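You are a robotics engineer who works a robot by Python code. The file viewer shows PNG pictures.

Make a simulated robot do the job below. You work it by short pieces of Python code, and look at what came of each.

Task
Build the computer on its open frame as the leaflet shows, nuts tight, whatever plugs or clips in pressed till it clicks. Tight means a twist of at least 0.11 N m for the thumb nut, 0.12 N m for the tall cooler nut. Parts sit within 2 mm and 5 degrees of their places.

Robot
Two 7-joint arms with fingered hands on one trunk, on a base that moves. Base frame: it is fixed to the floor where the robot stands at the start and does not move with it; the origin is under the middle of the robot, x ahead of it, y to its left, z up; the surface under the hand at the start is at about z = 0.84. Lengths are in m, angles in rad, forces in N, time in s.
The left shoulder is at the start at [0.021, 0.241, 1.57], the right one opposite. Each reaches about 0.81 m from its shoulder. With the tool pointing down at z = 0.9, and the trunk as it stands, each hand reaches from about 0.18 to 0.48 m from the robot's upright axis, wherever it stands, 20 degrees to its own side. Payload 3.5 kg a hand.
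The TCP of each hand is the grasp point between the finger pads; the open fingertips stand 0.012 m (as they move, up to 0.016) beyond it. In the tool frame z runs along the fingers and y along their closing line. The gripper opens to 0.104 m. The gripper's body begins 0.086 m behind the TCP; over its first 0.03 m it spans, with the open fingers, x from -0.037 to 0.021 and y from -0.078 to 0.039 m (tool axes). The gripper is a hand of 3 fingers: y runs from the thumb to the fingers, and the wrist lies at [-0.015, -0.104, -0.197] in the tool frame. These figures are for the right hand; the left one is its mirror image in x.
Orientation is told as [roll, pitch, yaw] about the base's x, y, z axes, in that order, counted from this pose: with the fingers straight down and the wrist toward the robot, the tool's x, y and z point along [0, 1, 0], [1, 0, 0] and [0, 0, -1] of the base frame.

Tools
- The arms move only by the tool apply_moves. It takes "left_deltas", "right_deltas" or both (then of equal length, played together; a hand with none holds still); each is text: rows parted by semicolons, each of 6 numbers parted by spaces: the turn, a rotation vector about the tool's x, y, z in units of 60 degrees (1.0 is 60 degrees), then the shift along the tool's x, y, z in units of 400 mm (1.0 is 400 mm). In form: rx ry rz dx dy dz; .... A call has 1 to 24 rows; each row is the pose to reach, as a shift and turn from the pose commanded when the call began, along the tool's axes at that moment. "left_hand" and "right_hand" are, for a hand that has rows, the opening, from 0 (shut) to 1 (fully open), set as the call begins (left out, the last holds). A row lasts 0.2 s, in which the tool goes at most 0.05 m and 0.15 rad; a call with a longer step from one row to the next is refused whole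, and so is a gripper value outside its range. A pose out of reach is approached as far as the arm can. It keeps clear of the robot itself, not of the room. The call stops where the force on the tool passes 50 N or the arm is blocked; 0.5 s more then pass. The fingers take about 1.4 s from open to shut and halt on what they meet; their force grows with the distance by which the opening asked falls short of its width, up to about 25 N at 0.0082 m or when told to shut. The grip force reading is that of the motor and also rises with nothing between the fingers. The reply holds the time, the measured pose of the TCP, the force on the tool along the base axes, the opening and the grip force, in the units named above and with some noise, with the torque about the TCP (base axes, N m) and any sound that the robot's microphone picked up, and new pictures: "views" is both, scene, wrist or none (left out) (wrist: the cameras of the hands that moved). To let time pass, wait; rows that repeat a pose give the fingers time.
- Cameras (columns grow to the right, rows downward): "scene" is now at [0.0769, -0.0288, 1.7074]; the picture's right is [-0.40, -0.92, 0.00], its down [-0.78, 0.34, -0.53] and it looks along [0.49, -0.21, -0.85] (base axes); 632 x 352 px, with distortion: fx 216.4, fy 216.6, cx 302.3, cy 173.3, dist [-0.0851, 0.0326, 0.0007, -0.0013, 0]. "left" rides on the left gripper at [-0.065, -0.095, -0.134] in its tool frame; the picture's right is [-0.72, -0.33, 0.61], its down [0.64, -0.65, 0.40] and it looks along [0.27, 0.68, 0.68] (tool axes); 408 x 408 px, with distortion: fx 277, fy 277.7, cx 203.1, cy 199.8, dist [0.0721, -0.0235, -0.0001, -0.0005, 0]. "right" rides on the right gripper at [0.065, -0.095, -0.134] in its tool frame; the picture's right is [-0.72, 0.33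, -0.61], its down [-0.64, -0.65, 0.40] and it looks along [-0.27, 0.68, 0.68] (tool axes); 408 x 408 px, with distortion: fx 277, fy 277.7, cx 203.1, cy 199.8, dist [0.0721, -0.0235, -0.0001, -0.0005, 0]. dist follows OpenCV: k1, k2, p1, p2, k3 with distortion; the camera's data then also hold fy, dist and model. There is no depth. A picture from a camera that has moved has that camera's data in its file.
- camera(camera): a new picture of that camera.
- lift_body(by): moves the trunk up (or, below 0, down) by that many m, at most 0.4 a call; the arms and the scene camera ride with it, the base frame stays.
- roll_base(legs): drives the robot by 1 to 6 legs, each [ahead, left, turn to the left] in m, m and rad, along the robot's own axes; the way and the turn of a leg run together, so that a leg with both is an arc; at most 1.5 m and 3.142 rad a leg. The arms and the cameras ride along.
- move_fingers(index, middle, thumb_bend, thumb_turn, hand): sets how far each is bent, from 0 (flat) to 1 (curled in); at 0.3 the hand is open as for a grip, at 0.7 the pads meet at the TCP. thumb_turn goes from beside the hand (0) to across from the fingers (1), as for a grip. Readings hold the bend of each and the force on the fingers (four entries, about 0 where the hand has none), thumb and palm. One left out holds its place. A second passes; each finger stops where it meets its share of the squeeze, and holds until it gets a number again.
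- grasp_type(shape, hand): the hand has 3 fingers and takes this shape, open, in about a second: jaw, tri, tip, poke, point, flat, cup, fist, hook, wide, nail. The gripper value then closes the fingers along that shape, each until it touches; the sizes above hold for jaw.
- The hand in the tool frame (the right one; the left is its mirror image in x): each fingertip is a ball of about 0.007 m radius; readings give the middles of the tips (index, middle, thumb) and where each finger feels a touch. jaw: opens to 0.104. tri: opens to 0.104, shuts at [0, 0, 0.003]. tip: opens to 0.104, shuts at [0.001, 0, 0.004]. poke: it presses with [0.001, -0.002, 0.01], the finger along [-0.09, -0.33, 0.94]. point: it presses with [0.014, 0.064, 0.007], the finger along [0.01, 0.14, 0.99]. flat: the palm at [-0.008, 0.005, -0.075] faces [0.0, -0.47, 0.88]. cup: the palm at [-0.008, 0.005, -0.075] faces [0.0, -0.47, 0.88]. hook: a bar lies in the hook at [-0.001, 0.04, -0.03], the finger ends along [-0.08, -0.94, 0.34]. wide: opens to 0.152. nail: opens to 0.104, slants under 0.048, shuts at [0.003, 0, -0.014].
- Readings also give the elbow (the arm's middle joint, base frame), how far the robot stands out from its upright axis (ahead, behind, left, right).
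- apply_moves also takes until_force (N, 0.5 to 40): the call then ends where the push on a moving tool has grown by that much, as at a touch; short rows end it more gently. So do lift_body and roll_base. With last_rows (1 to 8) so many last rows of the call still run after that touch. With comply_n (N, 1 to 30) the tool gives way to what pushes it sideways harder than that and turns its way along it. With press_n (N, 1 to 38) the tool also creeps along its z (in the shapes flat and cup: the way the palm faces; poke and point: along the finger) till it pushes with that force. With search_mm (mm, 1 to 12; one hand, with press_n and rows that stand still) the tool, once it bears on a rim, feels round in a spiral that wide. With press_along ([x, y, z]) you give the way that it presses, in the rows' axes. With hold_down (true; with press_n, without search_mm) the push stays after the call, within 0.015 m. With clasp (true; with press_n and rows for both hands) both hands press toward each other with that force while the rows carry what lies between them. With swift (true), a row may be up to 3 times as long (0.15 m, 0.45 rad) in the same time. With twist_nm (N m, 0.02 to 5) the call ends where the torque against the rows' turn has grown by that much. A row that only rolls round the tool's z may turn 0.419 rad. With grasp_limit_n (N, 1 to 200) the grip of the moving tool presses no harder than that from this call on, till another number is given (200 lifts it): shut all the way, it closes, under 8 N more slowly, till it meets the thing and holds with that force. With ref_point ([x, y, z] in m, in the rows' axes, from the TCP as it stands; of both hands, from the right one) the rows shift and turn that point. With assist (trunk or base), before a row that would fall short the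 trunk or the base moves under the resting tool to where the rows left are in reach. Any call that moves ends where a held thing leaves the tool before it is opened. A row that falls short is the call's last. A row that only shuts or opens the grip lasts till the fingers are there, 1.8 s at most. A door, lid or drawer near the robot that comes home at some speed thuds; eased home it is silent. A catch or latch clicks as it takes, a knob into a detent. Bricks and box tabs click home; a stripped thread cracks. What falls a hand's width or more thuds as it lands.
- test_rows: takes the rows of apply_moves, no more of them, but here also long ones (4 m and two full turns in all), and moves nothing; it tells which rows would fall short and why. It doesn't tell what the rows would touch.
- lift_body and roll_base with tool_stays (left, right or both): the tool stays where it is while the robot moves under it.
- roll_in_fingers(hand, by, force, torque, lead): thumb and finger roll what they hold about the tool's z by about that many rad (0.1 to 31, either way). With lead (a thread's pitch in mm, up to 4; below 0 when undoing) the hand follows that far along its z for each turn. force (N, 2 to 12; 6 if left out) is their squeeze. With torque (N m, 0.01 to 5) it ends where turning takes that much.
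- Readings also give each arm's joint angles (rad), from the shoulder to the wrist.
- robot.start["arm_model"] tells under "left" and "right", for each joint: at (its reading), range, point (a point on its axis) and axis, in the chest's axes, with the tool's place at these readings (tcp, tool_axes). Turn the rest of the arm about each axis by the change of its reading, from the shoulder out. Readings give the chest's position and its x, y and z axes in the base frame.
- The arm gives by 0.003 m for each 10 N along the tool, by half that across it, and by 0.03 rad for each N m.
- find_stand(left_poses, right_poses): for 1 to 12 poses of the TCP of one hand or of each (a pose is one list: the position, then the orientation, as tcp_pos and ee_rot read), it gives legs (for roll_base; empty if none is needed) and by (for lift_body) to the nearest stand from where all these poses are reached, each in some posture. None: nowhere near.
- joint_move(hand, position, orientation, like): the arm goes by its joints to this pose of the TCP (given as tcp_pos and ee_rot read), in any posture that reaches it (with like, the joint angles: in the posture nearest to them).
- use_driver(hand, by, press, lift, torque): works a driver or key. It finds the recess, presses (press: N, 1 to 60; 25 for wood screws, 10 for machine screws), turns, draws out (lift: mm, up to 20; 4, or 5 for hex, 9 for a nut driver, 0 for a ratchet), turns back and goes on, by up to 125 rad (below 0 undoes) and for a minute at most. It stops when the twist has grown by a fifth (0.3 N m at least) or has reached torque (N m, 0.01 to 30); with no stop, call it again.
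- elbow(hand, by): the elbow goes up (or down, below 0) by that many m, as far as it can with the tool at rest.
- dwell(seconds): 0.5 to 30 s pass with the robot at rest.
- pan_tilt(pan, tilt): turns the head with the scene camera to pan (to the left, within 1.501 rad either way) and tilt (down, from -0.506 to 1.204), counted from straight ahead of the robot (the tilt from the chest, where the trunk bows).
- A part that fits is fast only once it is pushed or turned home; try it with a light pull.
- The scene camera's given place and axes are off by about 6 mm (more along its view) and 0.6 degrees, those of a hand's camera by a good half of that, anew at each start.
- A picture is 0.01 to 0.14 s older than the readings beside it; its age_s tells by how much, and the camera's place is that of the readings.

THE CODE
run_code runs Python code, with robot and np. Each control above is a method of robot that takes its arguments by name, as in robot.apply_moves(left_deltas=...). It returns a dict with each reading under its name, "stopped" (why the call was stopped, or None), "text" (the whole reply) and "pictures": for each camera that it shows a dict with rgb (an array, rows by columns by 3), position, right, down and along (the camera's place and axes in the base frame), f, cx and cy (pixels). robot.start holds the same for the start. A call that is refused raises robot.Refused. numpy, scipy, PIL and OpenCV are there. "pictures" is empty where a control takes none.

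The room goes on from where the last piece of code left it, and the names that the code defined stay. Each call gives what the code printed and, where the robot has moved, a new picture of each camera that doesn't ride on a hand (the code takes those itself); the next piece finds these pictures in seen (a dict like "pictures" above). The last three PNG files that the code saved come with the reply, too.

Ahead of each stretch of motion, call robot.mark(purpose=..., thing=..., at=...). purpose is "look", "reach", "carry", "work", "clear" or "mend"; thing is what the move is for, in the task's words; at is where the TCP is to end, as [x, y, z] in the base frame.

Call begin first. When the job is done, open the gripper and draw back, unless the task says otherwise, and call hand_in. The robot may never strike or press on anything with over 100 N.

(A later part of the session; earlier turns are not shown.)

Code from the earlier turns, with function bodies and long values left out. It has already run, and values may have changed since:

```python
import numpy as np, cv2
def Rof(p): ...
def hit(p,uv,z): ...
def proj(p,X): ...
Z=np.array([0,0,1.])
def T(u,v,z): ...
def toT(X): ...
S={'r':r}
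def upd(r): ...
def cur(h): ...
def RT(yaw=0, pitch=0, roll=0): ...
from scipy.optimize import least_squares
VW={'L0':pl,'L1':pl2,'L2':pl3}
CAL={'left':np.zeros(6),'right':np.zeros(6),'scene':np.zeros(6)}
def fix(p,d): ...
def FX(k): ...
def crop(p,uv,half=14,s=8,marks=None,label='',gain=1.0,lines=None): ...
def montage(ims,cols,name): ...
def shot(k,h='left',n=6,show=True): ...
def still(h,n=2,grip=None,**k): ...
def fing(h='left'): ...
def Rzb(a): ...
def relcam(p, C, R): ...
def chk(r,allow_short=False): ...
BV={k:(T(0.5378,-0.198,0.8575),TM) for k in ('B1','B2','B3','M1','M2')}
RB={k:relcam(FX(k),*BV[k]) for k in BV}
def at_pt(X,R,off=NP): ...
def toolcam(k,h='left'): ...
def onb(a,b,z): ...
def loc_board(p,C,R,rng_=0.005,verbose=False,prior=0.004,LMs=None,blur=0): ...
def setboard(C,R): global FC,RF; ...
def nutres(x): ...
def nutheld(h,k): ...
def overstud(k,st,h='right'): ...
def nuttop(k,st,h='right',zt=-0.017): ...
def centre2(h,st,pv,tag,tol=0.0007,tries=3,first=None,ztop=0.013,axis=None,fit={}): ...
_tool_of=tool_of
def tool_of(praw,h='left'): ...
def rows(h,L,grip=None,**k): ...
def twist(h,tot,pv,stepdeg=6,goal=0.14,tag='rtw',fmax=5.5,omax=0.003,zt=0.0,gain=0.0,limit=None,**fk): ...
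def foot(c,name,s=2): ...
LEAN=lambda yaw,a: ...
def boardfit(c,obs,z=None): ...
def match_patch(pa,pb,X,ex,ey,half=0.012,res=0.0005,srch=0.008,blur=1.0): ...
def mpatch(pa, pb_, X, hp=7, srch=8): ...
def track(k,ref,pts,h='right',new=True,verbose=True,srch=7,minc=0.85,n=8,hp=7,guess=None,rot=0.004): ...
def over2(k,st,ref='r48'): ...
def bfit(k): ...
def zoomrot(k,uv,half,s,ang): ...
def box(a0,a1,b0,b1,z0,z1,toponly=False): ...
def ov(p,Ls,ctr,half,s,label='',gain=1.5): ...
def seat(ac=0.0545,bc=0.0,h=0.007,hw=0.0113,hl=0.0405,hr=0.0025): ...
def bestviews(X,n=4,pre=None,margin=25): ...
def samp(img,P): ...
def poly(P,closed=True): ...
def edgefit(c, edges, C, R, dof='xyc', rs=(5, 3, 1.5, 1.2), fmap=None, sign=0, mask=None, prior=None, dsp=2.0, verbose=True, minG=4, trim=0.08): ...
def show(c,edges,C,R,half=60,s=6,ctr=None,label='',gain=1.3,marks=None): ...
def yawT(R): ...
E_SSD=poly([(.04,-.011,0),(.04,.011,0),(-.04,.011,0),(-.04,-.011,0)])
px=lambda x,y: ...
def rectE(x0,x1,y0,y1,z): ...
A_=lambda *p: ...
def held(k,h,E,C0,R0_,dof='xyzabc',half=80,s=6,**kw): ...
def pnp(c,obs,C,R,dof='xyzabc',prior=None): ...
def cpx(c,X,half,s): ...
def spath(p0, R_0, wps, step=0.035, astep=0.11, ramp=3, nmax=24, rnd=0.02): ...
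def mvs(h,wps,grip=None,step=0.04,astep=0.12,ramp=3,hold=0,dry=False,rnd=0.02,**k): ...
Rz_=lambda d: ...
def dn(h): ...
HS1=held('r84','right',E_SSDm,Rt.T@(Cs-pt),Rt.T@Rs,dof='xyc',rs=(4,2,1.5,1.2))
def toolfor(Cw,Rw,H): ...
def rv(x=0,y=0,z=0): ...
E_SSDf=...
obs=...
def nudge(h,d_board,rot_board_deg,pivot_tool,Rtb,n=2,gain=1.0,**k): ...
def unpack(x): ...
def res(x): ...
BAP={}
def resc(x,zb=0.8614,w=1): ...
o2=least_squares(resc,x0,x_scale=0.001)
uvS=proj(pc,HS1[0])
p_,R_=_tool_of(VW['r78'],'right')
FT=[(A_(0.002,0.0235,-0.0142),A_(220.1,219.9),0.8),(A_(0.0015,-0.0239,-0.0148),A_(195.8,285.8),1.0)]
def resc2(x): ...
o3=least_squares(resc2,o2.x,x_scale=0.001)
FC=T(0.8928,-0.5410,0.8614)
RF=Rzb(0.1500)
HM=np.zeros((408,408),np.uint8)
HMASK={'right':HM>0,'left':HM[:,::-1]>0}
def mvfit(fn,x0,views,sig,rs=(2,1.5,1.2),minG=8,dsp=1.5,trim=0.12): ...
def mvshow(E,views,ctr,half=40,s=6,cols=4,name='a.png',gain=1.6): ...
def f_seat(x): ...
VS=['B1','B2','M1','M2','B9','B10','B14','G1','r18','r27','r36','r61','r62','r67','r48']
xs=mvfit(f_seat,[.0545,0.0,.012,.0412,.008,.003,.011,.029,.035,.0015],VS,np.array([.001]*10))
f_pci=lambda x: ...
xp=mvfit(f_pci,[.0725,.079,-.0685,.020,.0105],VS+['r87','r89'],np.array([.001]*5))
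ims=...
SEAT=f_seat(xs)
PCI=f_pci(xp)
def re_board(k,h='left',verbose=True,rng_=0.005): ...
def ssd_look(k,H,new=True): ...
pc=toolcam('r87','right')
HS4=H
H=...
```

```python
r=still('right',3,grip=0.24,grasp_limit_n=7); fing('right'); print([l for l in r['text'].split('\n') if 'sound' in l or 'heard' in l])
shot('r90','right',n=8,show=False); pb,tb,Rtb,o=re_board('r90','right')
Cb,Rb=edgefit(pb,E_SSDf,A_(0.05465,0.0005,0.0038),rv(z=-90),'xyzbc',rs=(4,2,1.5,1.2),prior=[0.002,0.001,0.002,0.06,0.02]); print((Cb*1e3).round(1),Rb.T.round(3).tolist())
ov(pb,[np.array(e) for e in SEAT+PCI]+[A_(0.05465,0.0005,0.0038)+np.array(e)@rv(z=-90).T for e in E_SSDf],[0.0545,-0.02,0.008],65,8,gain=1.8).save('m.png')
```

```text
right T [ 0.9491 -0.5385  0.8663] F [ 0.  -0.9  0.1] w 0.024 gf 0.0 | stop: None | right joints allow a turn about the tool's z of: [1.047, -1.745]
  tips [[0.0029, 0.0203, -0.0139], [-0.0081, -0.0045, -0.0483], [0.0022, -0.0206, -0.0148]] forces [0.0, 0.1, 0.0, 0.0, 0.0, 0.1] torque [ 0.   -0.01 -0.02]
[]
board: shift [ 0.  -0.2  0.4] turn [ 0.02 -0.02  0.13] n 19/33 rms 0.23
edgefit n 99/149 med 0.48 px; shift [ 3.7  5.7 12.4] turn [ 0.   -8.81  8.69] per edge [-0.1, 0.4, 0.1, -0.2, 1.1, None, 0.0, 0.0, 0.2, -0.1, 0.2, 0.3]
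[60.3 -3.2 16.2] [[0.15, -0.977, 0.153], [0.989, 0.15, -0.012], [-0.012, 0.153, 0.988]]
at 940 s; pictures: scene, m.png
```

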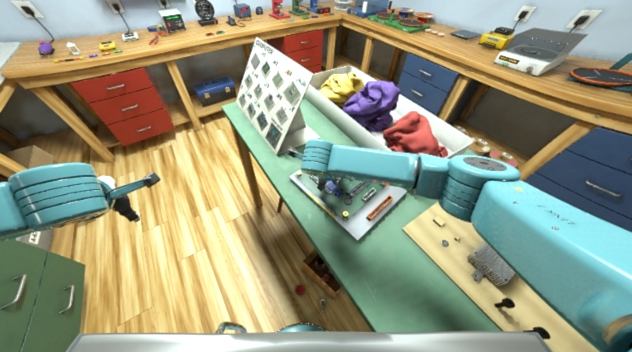

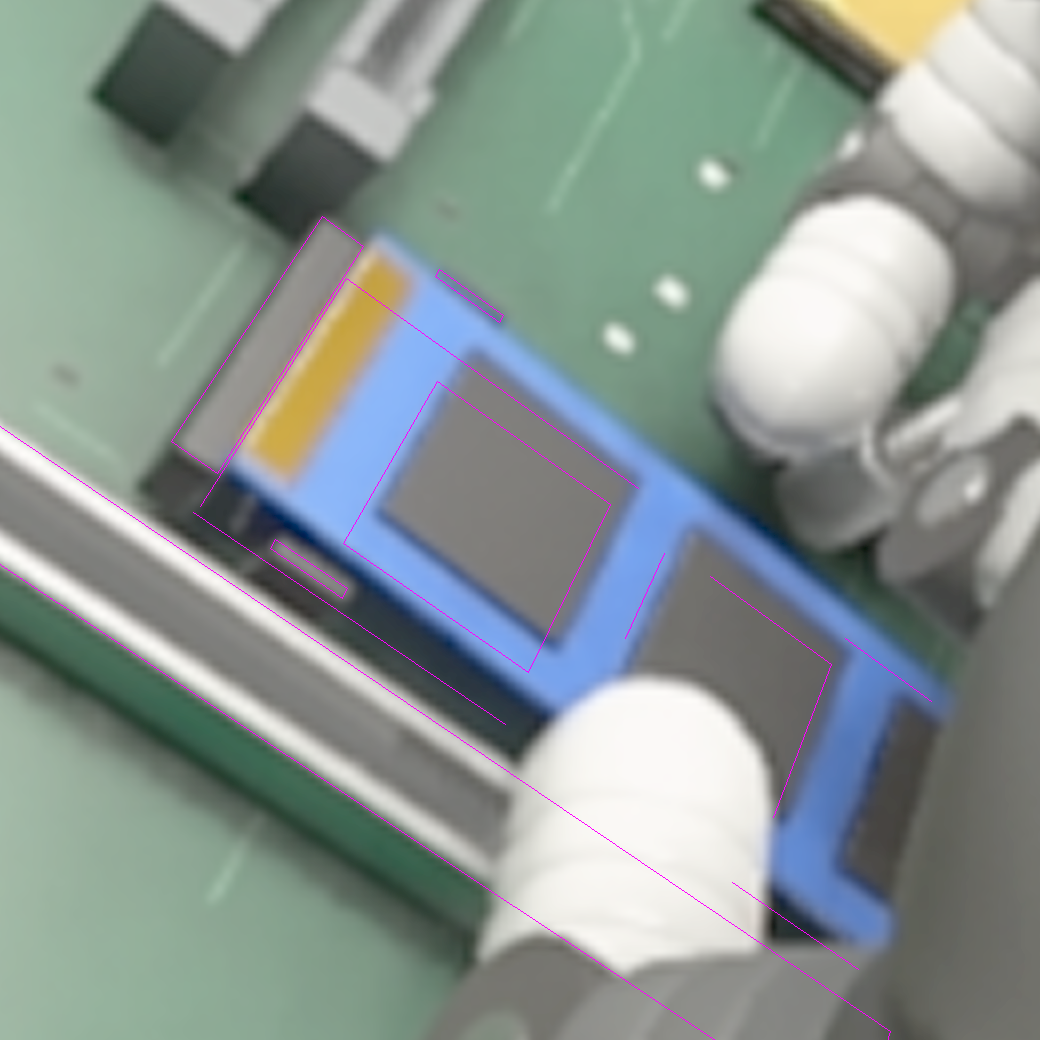

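```python
P_=cpx(pb,A_(0.0545,-0.02,0.008),65,8)
obs=[((.04,-.011,0),P_(380,233)),((.04,.011,0),P_(229,463)),((.0302,-.0077,.001),P_(475,348)),((.0138,-.0077,.001),P_(640,485)),((.0138,.0077,.001),P_(555,641)),((.0302,.0077,.001),P_(382,508)),((.0082,-.0077,.001),P_(697,525)),((-.0082,-.0077,.001),P_(850,655)),((-.0138,-.0077,.001),P_(900,705)),((-.0138,.0077,.001),P_(845,858))]
for dof,pr in (('xyzabc',[0.002,0.001,0.003,0.05,0.1,0.02]),('xyzb',[0.002,0.0005,0.003,0.1])):
    Cb,Rb=pnp(pb,obs,A_(0.05465,0.0005,0.007),rv(z=-90)@rv(y=-5),dof,prior=pr)
    print((Cb*1e3).round(1),Rb.T.round(3).tolist(),[((Cb+Rb@A_(*x))*1e3).round(1).tolist() for x in [(.04,-.011,0),(.04,.011,0),(-.04,-.011,0),(-.04,.011,0)]])
```

```text
pnp res [ 0.3  0.5  0.8 -0.  -0.3 -0.2 -0.1 -0.6  0.3  0.7 -0.5 -0.  -0.4  0.   0.1 -0.4  0.3 -1.4 -0.4  1.3]
[54.6  0.1  7.6] [[-0.013, -0.997, 0.072], [1.0, -0.012, 0.021], [-0.02, 0.072, 0.997]] [[43.1, -39.7, 10.2], [65.1, -40.0, 10.7], [44.1, 40.1, 4.5], [66.1, 39.8, 4.9]]
pnp res [ 0.4  0.2  0.7  0.5 -0.2 -0.3 -0.1 -0.7  0.4  1.  -0.5  0.4 -0.3 -0.2  0.  -0.7  0.2 -1.7 -0.6  1.2]
[54.7 -0.1  7.8] [[0.0, -0.996, 0.089], [1.0, 0.0, 0.0], [-0.0, 0.089, 0.996]] [[43.7, -39.9, 11.3], [65.7, -39.9, 11.3], [43.7, 39.8, 4.2], [65.7, 39.8, 4.2]]
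at 940 s; pictures: none, as the robot has not moved
```

```python
C,R=BV['r90']; setboard(C,R); YB=yawT(RF)
PK=A_(0.001,-0.002,0.01); Rk=RT(YB)
Pk=at_pt(onb(0.0547,-0.016,0.0105),Rk,PK)[0]
robot.mark(purpose='work',thing='SSD',at=list(Pk))
p,R=cur('right')
r=chk(mvs('right',[(p+0.012*Z,R),(Pk+0.018*Z,Rk)],step=0.012,ramp=2,rnd=0.005))
r=upd(robot.grasp_type(shape='poke',hand='right')); fing('right'); print(r['right_bend'],r['right_gripper_width'])
shot('r91','right',n=6); pb,tb,Rtb,o=re_board('r91','right'); print('tip in board',((tb+Rtb@PK)*1e3).round(1))
```

```text
board now [ 0.8928 -0.5412  0.8614] yaw 8.72
right T [ 0.9451 -0.5484  0.9013] F [ 0.7 -0.5 -0.2] w 0.024 gf 0.1 | stop: None | right joints allow a turn about the tool's z of: [0.873, -1.745]
   err mm [-2.1 -0.3  1.4] deg 0.36
  tips [[0.0023, 0.0046, 0.0043], [-0.0091, -0.0025, -0.0416], [0.0109, -0.0007, -0.0393]] forces [0.1, 0.0, 0.0, 0.0, 0.0, 0.0] torque [0.   0.02 0.04]
[0.7, 0.9, 1.0, 0.95] 0.0
board: shift [0.6 1.1 0.3] turn [ 0.01 -0.05 -0.03] n 20/33 rms 0.21
tip in board [ 53.  -15.7  29.6]
at 942 s; pictures: scene, l.png
```

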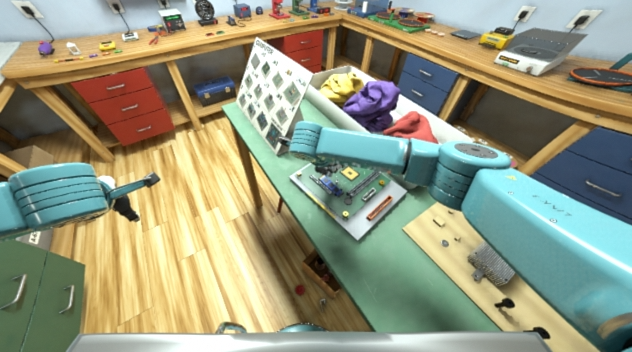

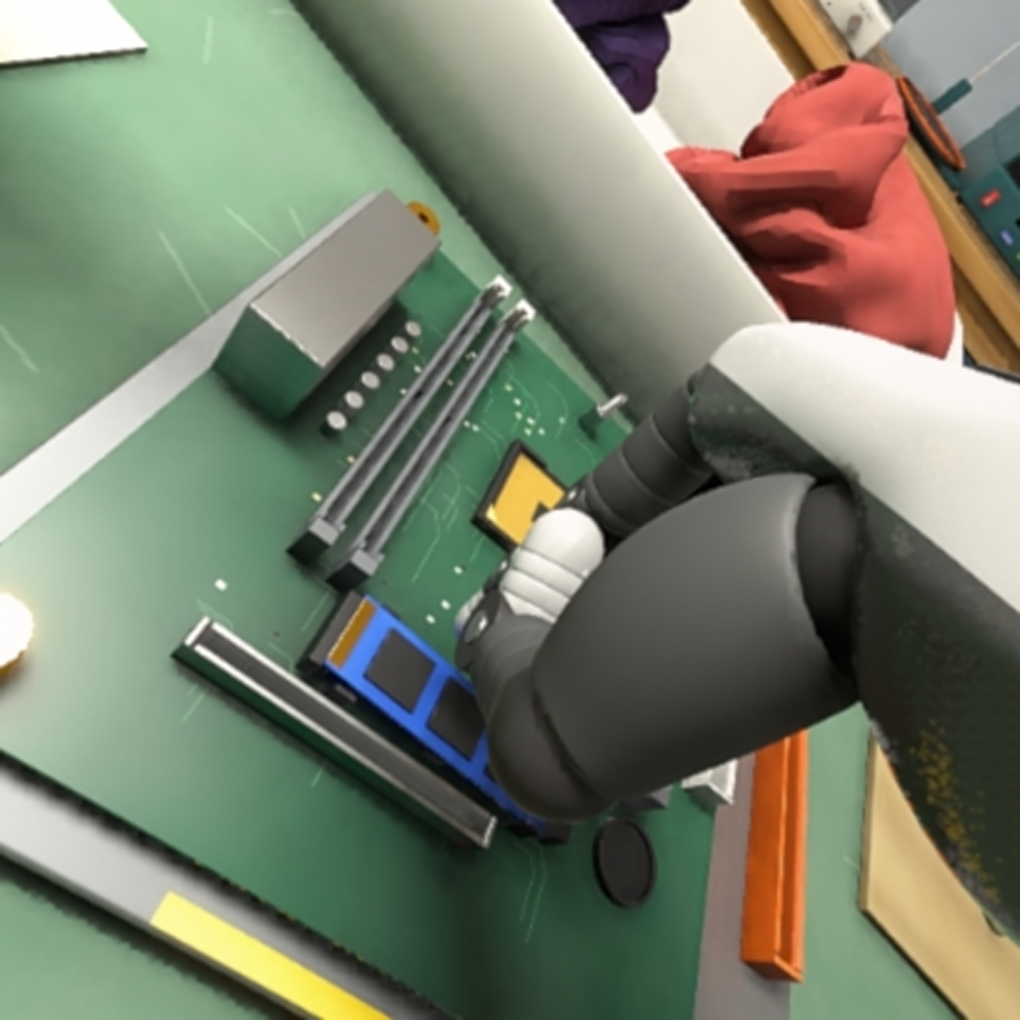

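```python
def snd(r): return [l for l in r['text'].split('\n') if any(w in l for w in ('sound','heard','click','microphone'))]
PK=A_(0.004,0.004,0.013)
d=A_(0.0547,-0.021,0.0135)-(tb+Rtb@PK); print(d)
r=nudge('right',d,(0,0,0),PK,Rtb,n=3)
r=rows('right',[(0,0,0,0,0,0.002*i) for i in range(1,6)],until_force=2.0); fing('right'); print(r.get('right_touch'),snd(r))
shot('r92','right',n=6,show=False); pb,tb,Rtb,o=re_board('r92','right'); print('tip in board',((tb+Rtb@PK)*1e3).round(1))
ov(pb,[np.array(e) for e in SEAT]+[A_(0.05465,0.0005,0.0038)+np.array(e)@rv(z=-90).T for e in E_SSDf],[0.0545,-0.02,0.008],55,8,gain=1.8).save('m.png')
```

```text
[ 0.0078 -0.0023 -0.0132]
right T [ 0.9547 -0.5499  0.887 ] F [-0.2  0.2 -0.3] w 0.0 gf 0.1 | stop: None | right joints allow a turn about the tool's z of: [0.873, -1.745]
right T [ 0.955  -0.5492  0.8837] F [ 0.6  0.2 -0.4] w 0.0 gf 0.0 | stop: stopped in row 4 (right hand): the force on the tool changed by as much as was asked; the commanded pose now lies on the row's line, as far along as the tool got | right joints allow a turn about the tool's z of: [0.873, -1.745] / stopped in row 4 (right hand): the force on the tool changed by as much as was asked; the commanded pose now lies on the row's line, as far along as the tool got
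  tips [[0.0025, -0.0005, 0.0029], [-0.0078, -0.0035, -0.0469], [0.0067, -0.0036, -0.0404]] forces [0.3, 0.0, 0.0, 0.1, 0.0, 0.1] torque [-0.01 -0.01  0.01]
[[0.005, 0.0031, 0.0118], None, None] []
board: shift [ 0.6 -0.7  0.4] turn [ 0.1  -0.02 -0.03] n 19/33 rms 0.20
tip in board [ 55.3 -22.    9.7]
at 945 s; pictures: scene, m.png
```

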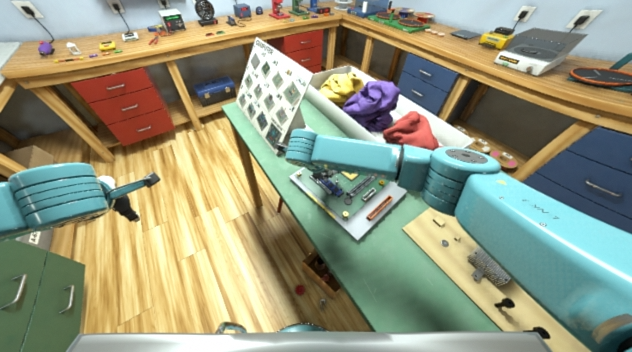

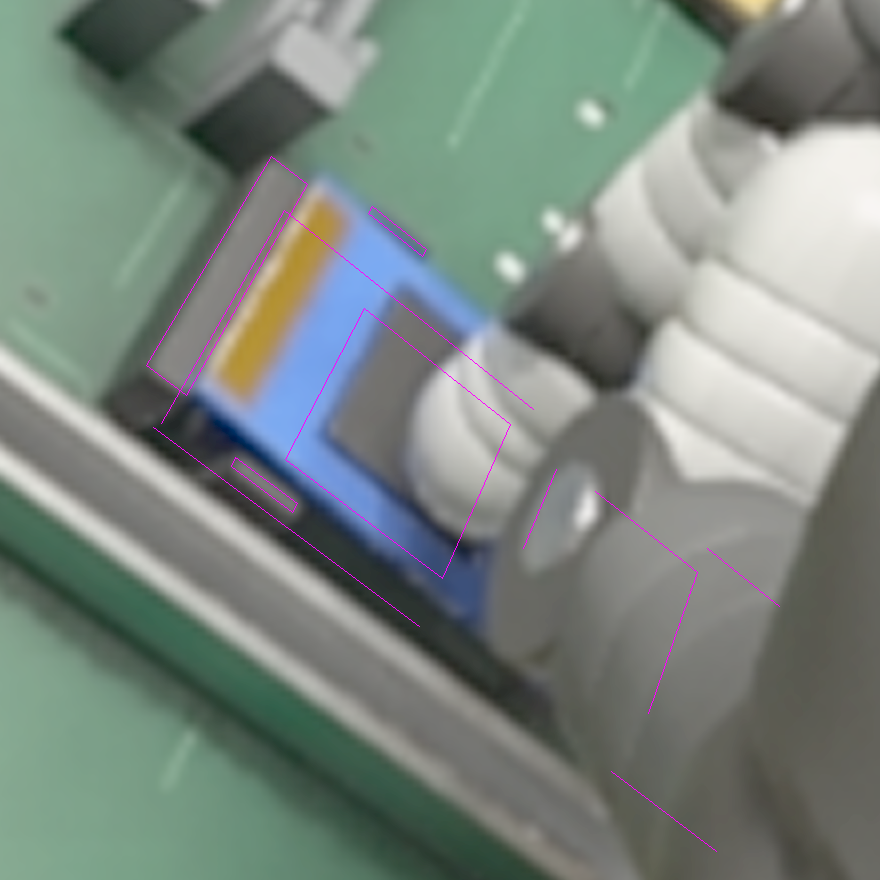

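```python
r=rows('right',[(0,0,0,-0.0006*i,-0.0003*i,0) for i in range(1,6)]+[(0,0,0,-0.003,-0.0015,0)]*3,press_n=3,press_along=dn('right')); fing('right'); print(r.get('right_touch'),snd(r))
shot('r93','right',n=6,show=False); pb,tb,Rtb,o=re_board('r93','right'); print('tip in board',((tb+Rtb@PK)*1e3).round(1))
ov(pb,[np.array(e) for e in SEAT]+[A_(0.05465,0.0005,0.0038)+np.array(e)@rv(z=-90).T for e in E_SSDf],[0.0545,-0.02,0.008],55,8,gain=1.8).save('m.png')
```

```text
right T [ 0.9572 -0.546   0.8802] F [-0.2  0.2  0.1] w 0.0 gf 0.1 | stop: None | right joints allow a turn about the tool's z of: [0.873, -1.745]
  tips [[0.0019, 0.001, 0.0029], [-0.0078, -0.0035, -0.0469], [0.0067, -0.0036, -0.0404]] forces [0.0, 0.1, 0.0, 0.1, 0.1, 0.0] torque [0.02 0.01 0.01]
None []
board: shift [-0.4  1.1  0.9] turn [ 0.02 -0.03 -0.03] n 21/33 rms 0.24
tip in board [ 57.6 -18.7   5.3]
at 947 s; pictures: scene, m.png
```

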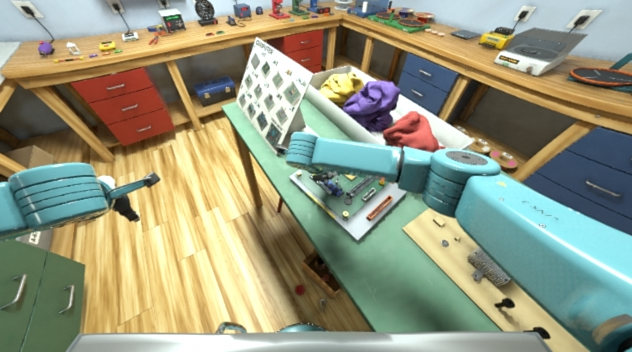

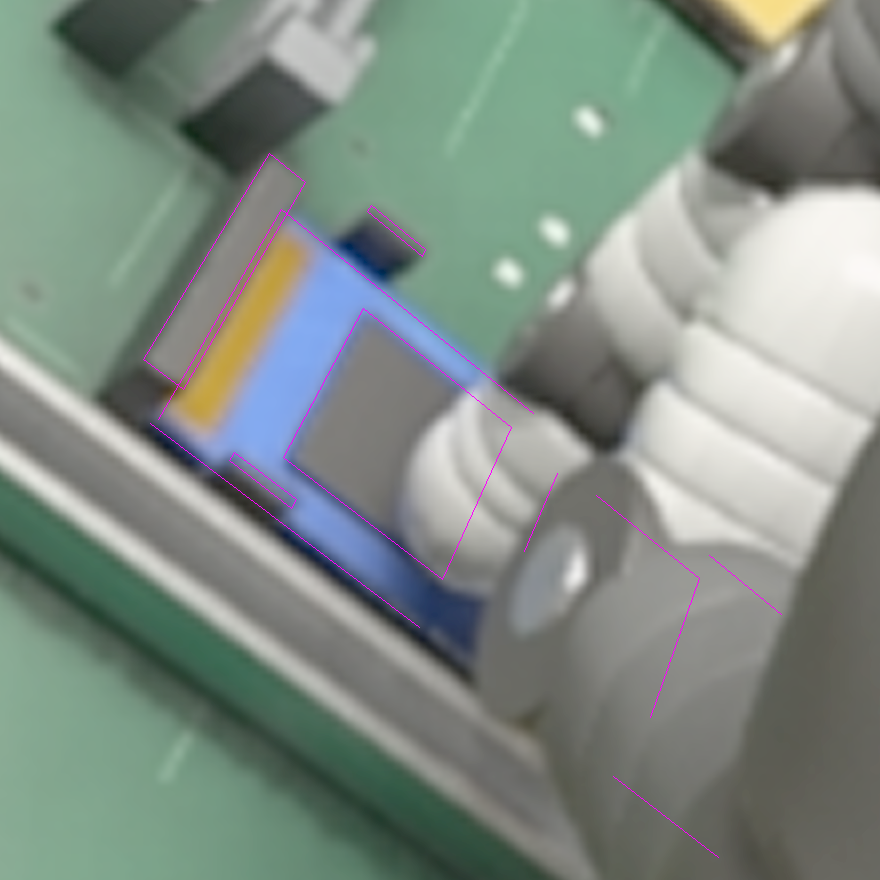

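```python
PK=A_(0.005,0.003,0.0118)
d=Rtb.T@(A_(0.0547,0.0,0.0085)-(tb+Rtb@PK))
r=rows('right',[(0,0,0,d[0]*0.3,d[1]*0.3,d[2]),(0,0,0,d[0]*0.7,d[1]*0.7,d[2]),(0,0,0,*d)])
r=rows('right',[(0,0,0,0,0,0.002*i) for i in range(1,5)],until_force=2.0); print(r.get('right_touch'),snd(r))
r=still('right',6,press_n=12,press_along=dn('right')); fing('right'); print(r.get('right_touch'),snd(r))
```

```text
right T [ 0.9476 -0.5277  0.8828] F [-0.4 -0.4  0. ] w 0.0 gf 0.0 | stop: None | right joints allow a turn about the tool's z of: [1.047, -1.745]
right T [ 0.9473 -0.5273  0.8798] F [-0.1  0.1 -0.1] w 0.0 gf 0.1 | stop: stopped in row 3 (right hand): the force on the tool changed by as much as was asked; the commanded pose now lies on the row's line, as far along as the tool got | right joints allow a turn about the tool's z of: [1.047, -1.745] / stopped in row 3 (right hand): the force on the tool changed by as much as was asked; the commanded pose now lies on the row's line, as far along as the tool got
None []
right T [ 0.9483 -0.5274  0.8778] F [-1.5  0.2  9.9] w 0.0 gf 0.0 | stop: None | right joints allow a turn about the tool's z of: [1.047, -1.745]
  tips [[0.0012, -0.0005, 0.0027], [-0.0078, -0.0035, -0.0469], [0.0067, -0.0036, -0.0404]] forces [9.6, 0.1, 0.1, 0.0, 0.0, 0.0] torque [-0.05  0.05  0.01]
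[[0.0044, 0.0032, 0.0096], None, None] []
at 951 s; pictures: scene
```

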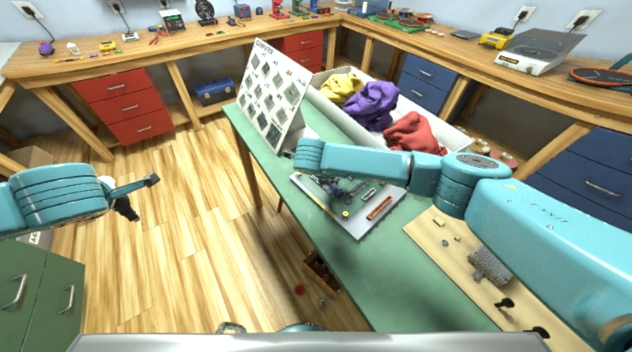

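```python
r=still('right',6,press_n=24,press_along=dn('right')); fing('right'); print(r.get('right_touch'),snd(r)); print(list(r.keys()))
shot('r94','right',n=6,show=False); pb,tb,Rtb,o=re_board('r94','right'); print('tip in board',((tb+Rtb@np.array(r['right_touch'][0]))*1e3).round(1))
ov(pb,[np.array(e) for e in SEAT]+[A_(0.05465,0.0005,0.0038)+np.array(e)@rv(z=-90).T for e in E_SSDf],[0.0545,-0.02,0.008],55,8,gain=1.8).save('m.png')
```

```text
right T [ 0.9479 -0.5277  0.8783] F [-2.   4.4 24.3] w 0.0 gf 0.0 | stop: None | right joints allow a turn about the tool's z of: [1.047, -1.745]
  tips [[0.0022, -0.0001, 0.0028], [-0.0078, -0.0035, -0.0469], [0.0067, -0.0036, -0.0404]] forces [25.1, 0.0, 0.0, 0.0, 0.0, 0.0] torque [-0.09  0.06  0.01]
[[0.0052, 0.003, 0.0108], None, None] []
['stopped', 'text', 'time', 'left_tcp_pos', 'left_ee_rot', 'left_wrist_force', 'left_mean force', 'left_ft_torque', 'left_gripper_width', 'left_finger_force', 'left_shape', 'left_bend', 'left_finger forces', 'left_fingertips', 'left_joint angles', 'left_elbow', 'right_tcp_pos', 'right_ee_rot', 'right_wrist_force', 'right_mean force', 'right_ft_torque', 'right_gripper_width', 'right_finger_force', 'right_shape', 'right_bend', 'right_finger forces', 'right_fingertips', 'right_touch', 'right_joint angles', 'right_elbow', "right joints allow a turn about the tool's z of", 'trunk travel left (down, up)', 'robot x, y, heading', 'stands out', 'chest position', 'chest axes', 'head pan, tilt', 'pictures']
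board: shift [0.6 1.3 0.8] turn [-0.09 -0.05 -0.09] n 20/33 rms 0.21
tip in board [53.1 -1.1  6.8]
at 952 s; pictures: scene, m.png
```

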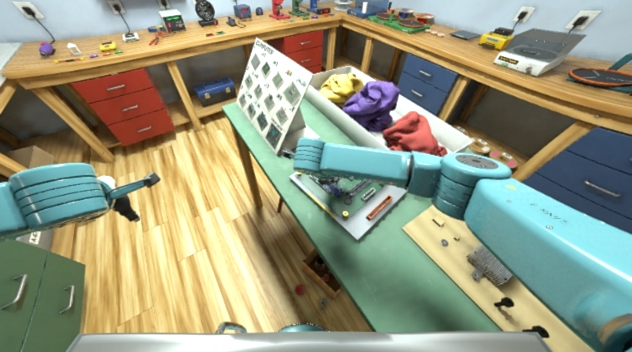

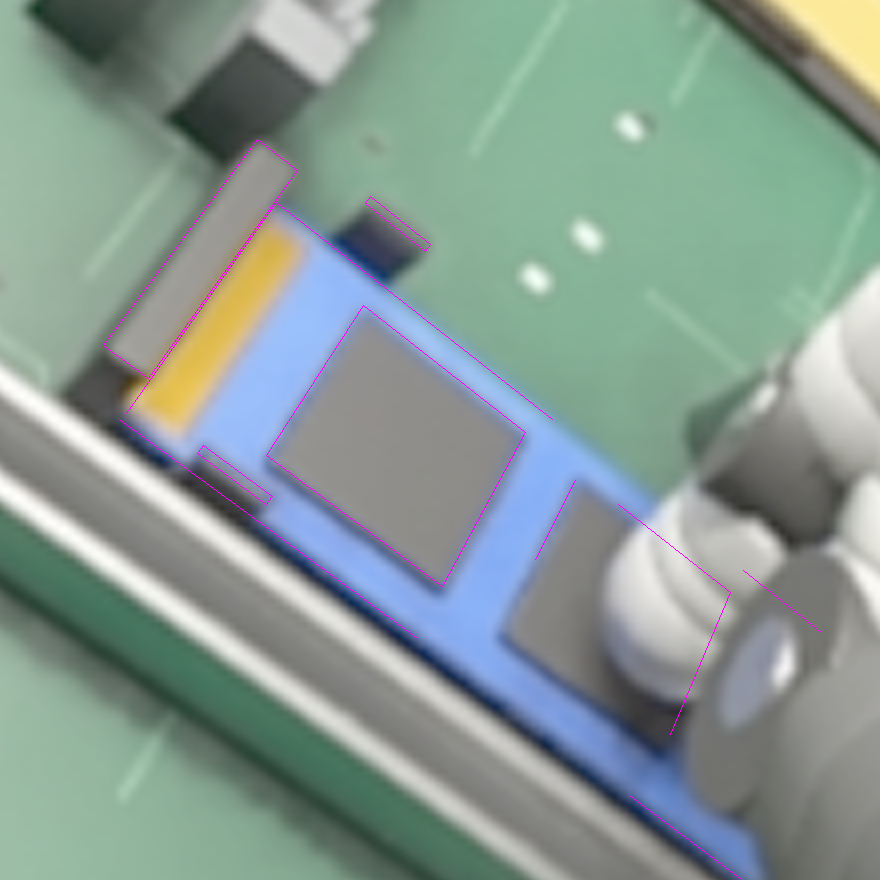

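```python
p,R=cur('right')
robot.mark(purpose='clear',thing='SSD',at=list(onb(0.045,0.085,0.05)))
r=chk(mvs('right',[(p+0.02*Z,R),(onb(0.04,0.075,0.045),RT(15))],step=0.025,ramp=2,rnd=0.008))
shot('r95','right',n=8,show=True); pb,tb,Rtb,o=re_board('r95','right')
f_rest=lambda x:rectE(x[0],x[1],x[2],x[3],x[4])
xr=mvfit(f_rest,[.0447,.0647,-.0025,.0035,.0027],VS,np.array([.001]*5))
E_all=E_SSD+rectE(.0138,.0302,-.0077,.0077,.001)+rectE(-.0082,.0082,-.0077,.0077,.001)+rectE(-.0302,-.0138,-.0077,.0077,.001)
ov(pb,[np.array(e) for e in SEAT]+[A_(0.05465,0.0005,xr[4]+0.0012)+np.array(e)@rv(z=-90).T for e in E_all],[0.0545,0.0,0.005],75,8,gain=1.6).save('m.png')
```

```text
right T [ 0.9216 -0.4597  0.897 ] F [-0.4  0.4 -0.1] w 0.0 gf 0.1 | stop: None | right joints allow a turn about the tool's z of: [1.222, -1.571]
   err mm [ 0.7  1.4 -9.4] deg 1.07
board: shift [ 0.1  1.4 -0.1] turn [ 0.   -0.02 -0.02] n 23/32 rms 0.23
mvfit n 427 med 0.11 [44.54 64.69 -2.55  3.48  2.91]
at 953 s; pictures: scene, l.png, m.png
```

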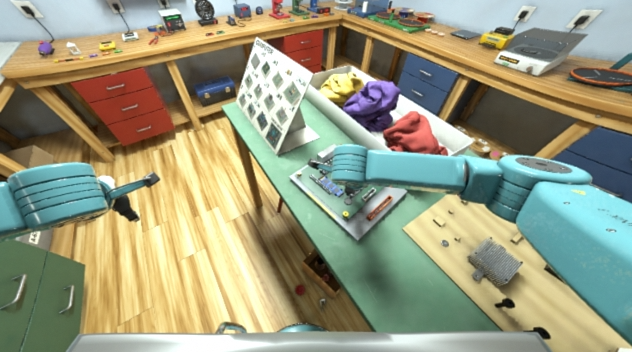

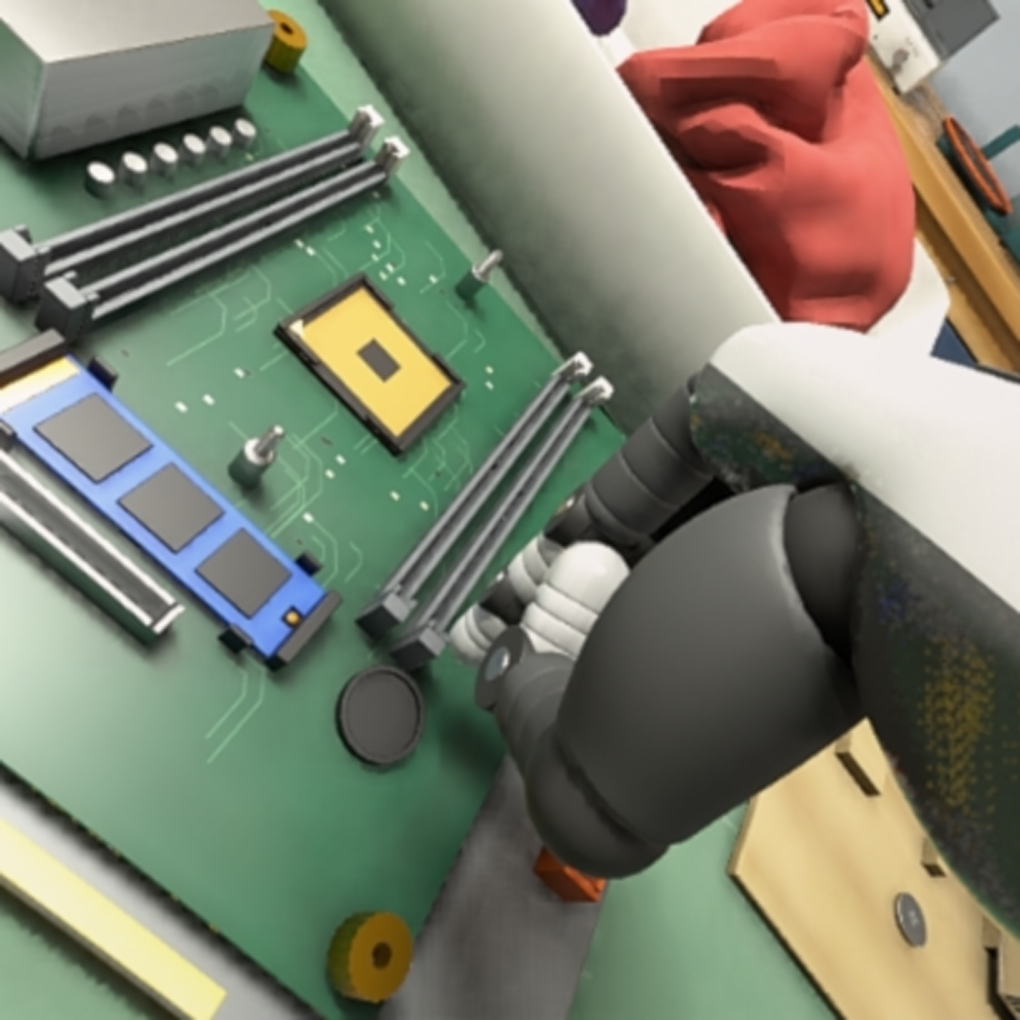

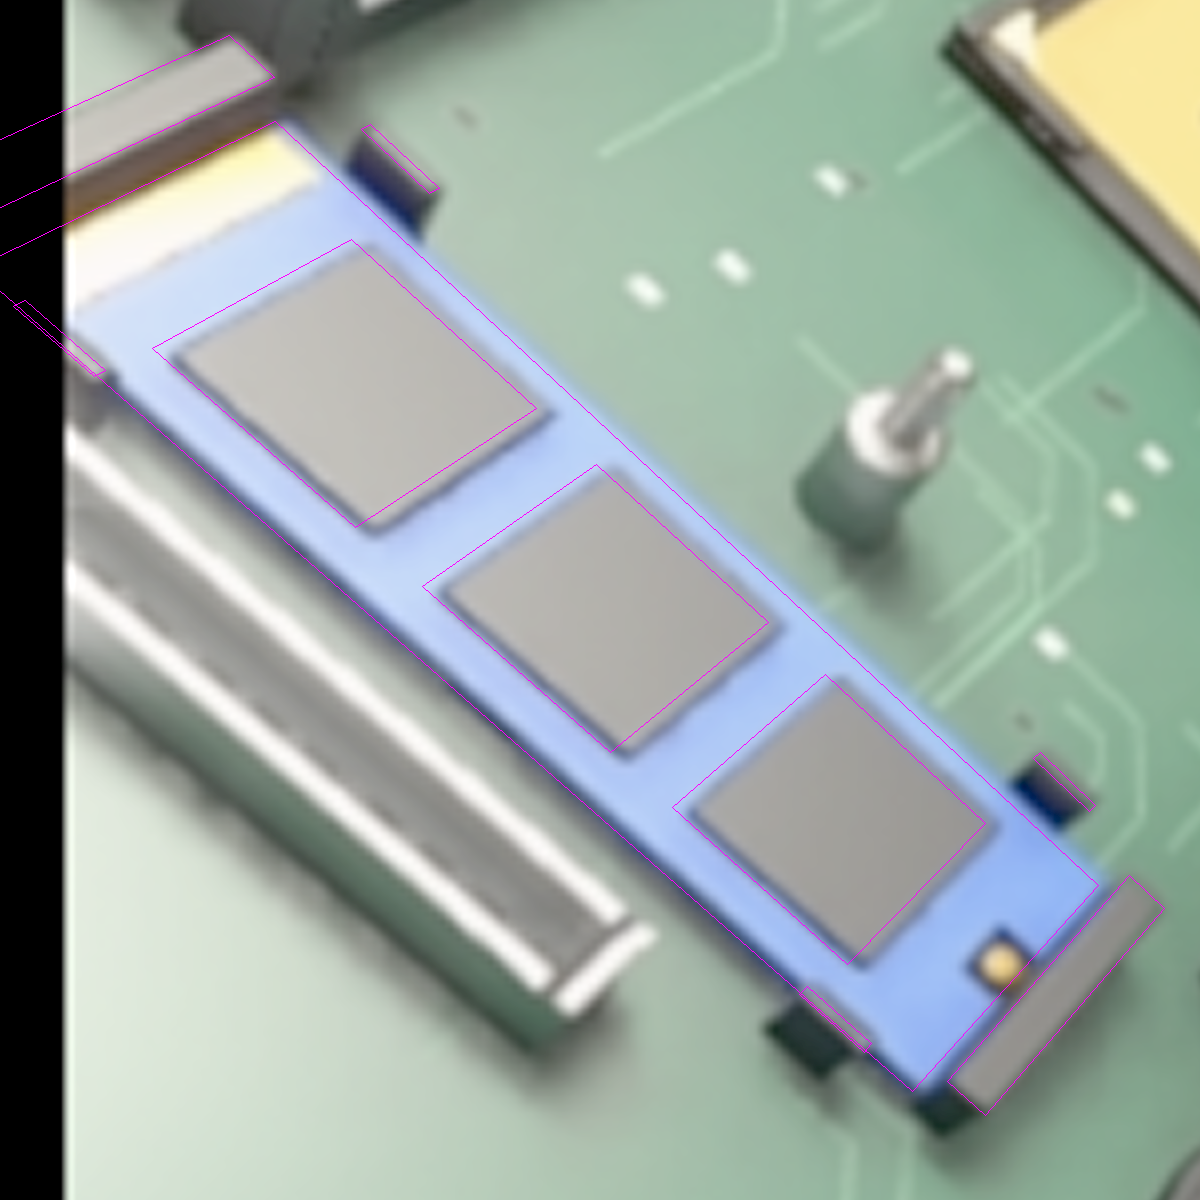

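```python
for k in ('r90','r91','r95'): BAP[k]=RB[k]
VS2=['B1','B2','M1','B9','B10','B14','G1','r18','r27','r36','r39','r40','r61','r62','r67','r95']
ims=[crop(BAP[k],proj(BAP[k],A_(-0.03,0.005,0.003)),half,245/half,gain=1.8,label=k).resize((490,490)) for k,half in (('r95',45),('r67',42),('r39',62),('r40',55),('G1',55),('B1',45),('B14',60),('r18',55))]
montage(ims,4,'a.png')
```

```text
at 953 s; pictures: a.png
```

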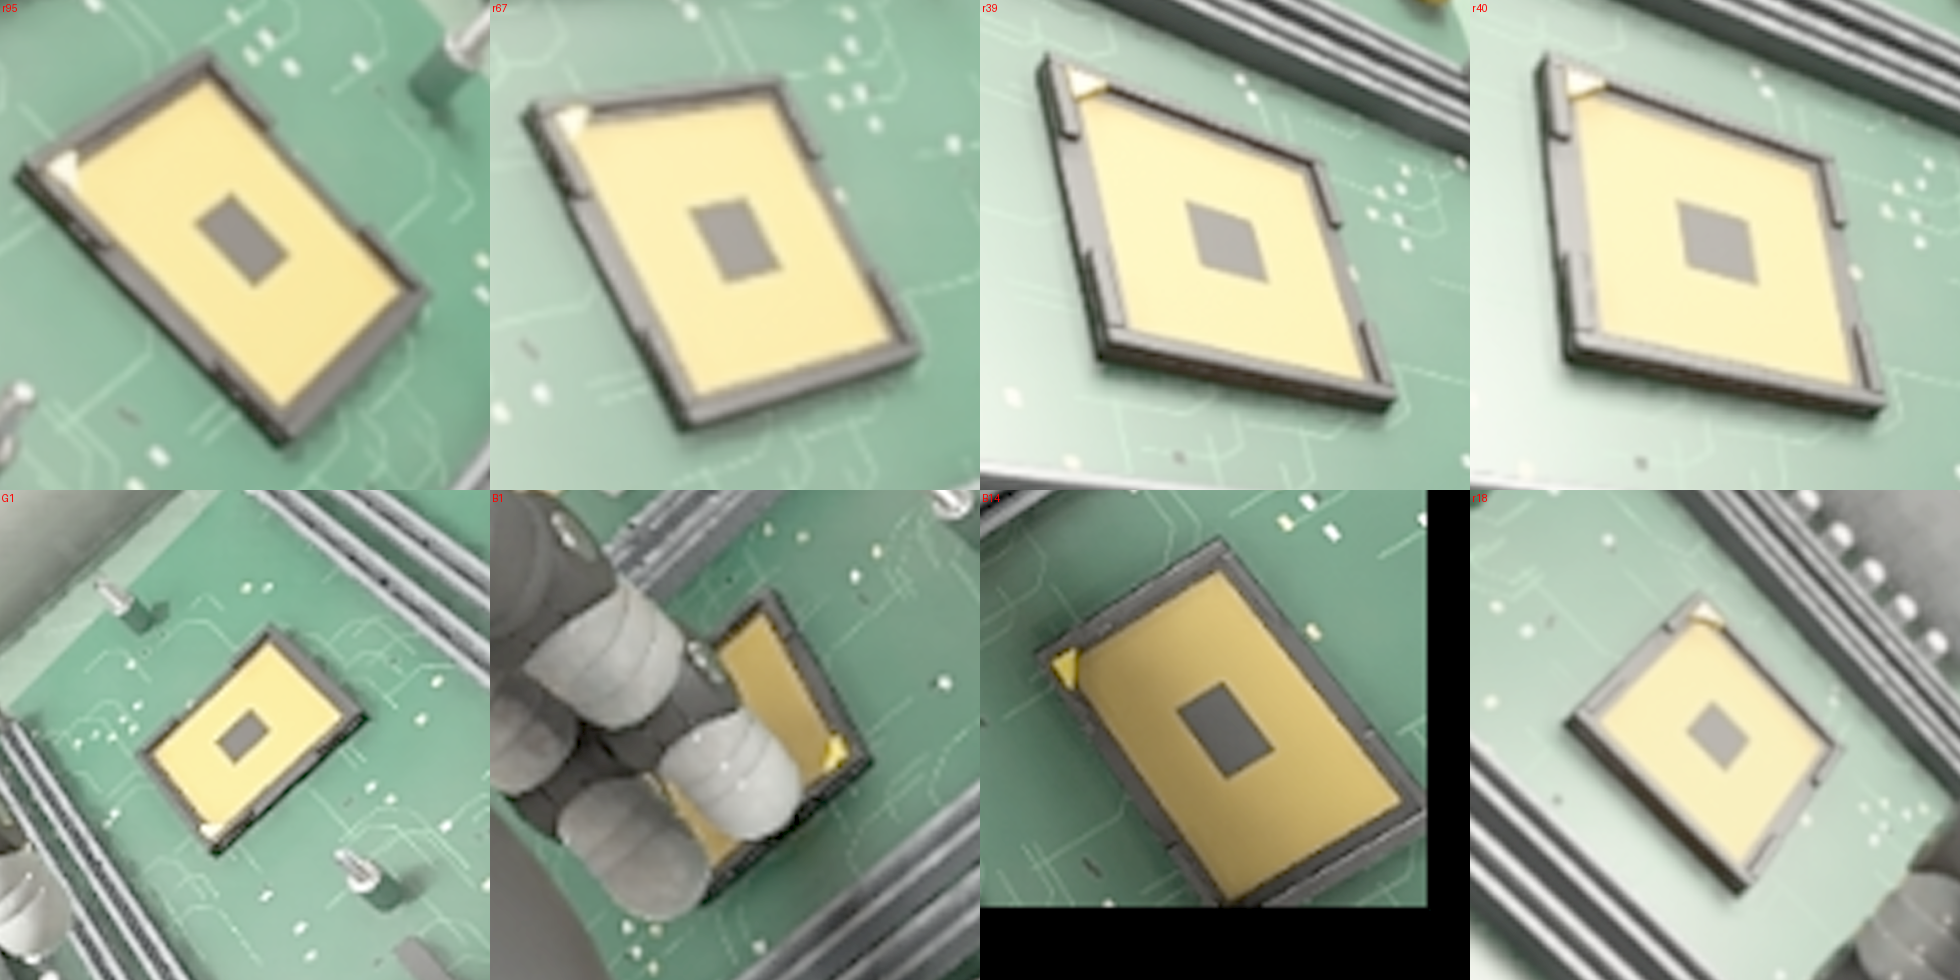

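```python
f_r=lambda x:rectE(x[0]-x[2],x[0]+x[2],x[1]-x[3],x[1]+x[3],x[4])
xg=mvfit(f_r,[-.030,.005,.0175,.0212,.002],VS2,np.array([.002]*5),rs=(3,2,1.5,1.2),minG=30)
xd=mvfit(f_r,[-.030,.005,.004,.006,.002],VS2,np.array([.002]*5),rs=(3,2,1.5,1.2),minG=30)
Ew=rectE(-.03-.0192,-.03+.0192,.005-.023,.005+.023,.0042)+rectE(-.03-.0212,-.03+.0212,.005-.025,.005+.025,.0042)
mvshow(f_r(xg)+f_r(xd)+Ew,['r95','r39','B14'],(-.03,.005,.003),55,6,3)
# CPU on the mat
def cpuE(w=0.01875,l=0.0225,ch=0.006): return poly([(-l+ch,-w,0),(l,-w,0),(l,w,0),(-l,w,0),(-l,-w+ch,0)])
Rc=Rzb(np.radians(6.4)); ims=[]
for k in ('r16','r17','r13'):
    c=FX(k); Cc,Rc=edgefit(c,cpuE(),T(0.632,0.133,0.8467),Rc,'xyc',rs=(5,3,2,1.5)); print(toT(Cc),yawT(Rc))
    ims.append(show(c,cpuE()+rectE(-.0195,.0195,-.0158,.0158,.003),Cc,Rc,65,5,label=k))
montage(ims,3,'b.png')
```

```text
mvfit n 1435 med 0.10 [-30.43   5.62  17.62  22.47   3.1 ]
mvfit n 424 med 0.09 [-30.46   4.27   5.32   6.32   2.98]
edgefit n 173/175 med 0.19 px; shift [-1.2  0.7  0. ] turn [0.   0.   0.13] per edge [-0.1, 0.1, -0.2, 0.3, 0.0]
[0.6307 0.1336 0.8467] 6.532841043481274
edgefit n 157/162 med 0.12 px; shift [-2.7  0.4  0. ] turn [ 0.    0.   -0.03] per edge [-0.1, 0.1, -0.2, 0.4, 0.5]
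[0.6293 0.1331 0.8467] 6.504243147784764
edgefit n 129/141 med 0.18 px; shift [-1.4  0.7  0. ] turn [ 0.    0.   -0.17] per edge [-0.1, 0.1, -0.1, 0.3, 0.4]
[0.6306 0.1335 0.8467] 6.329554800419392
at 953 s; pictures: a.png, b.png
```

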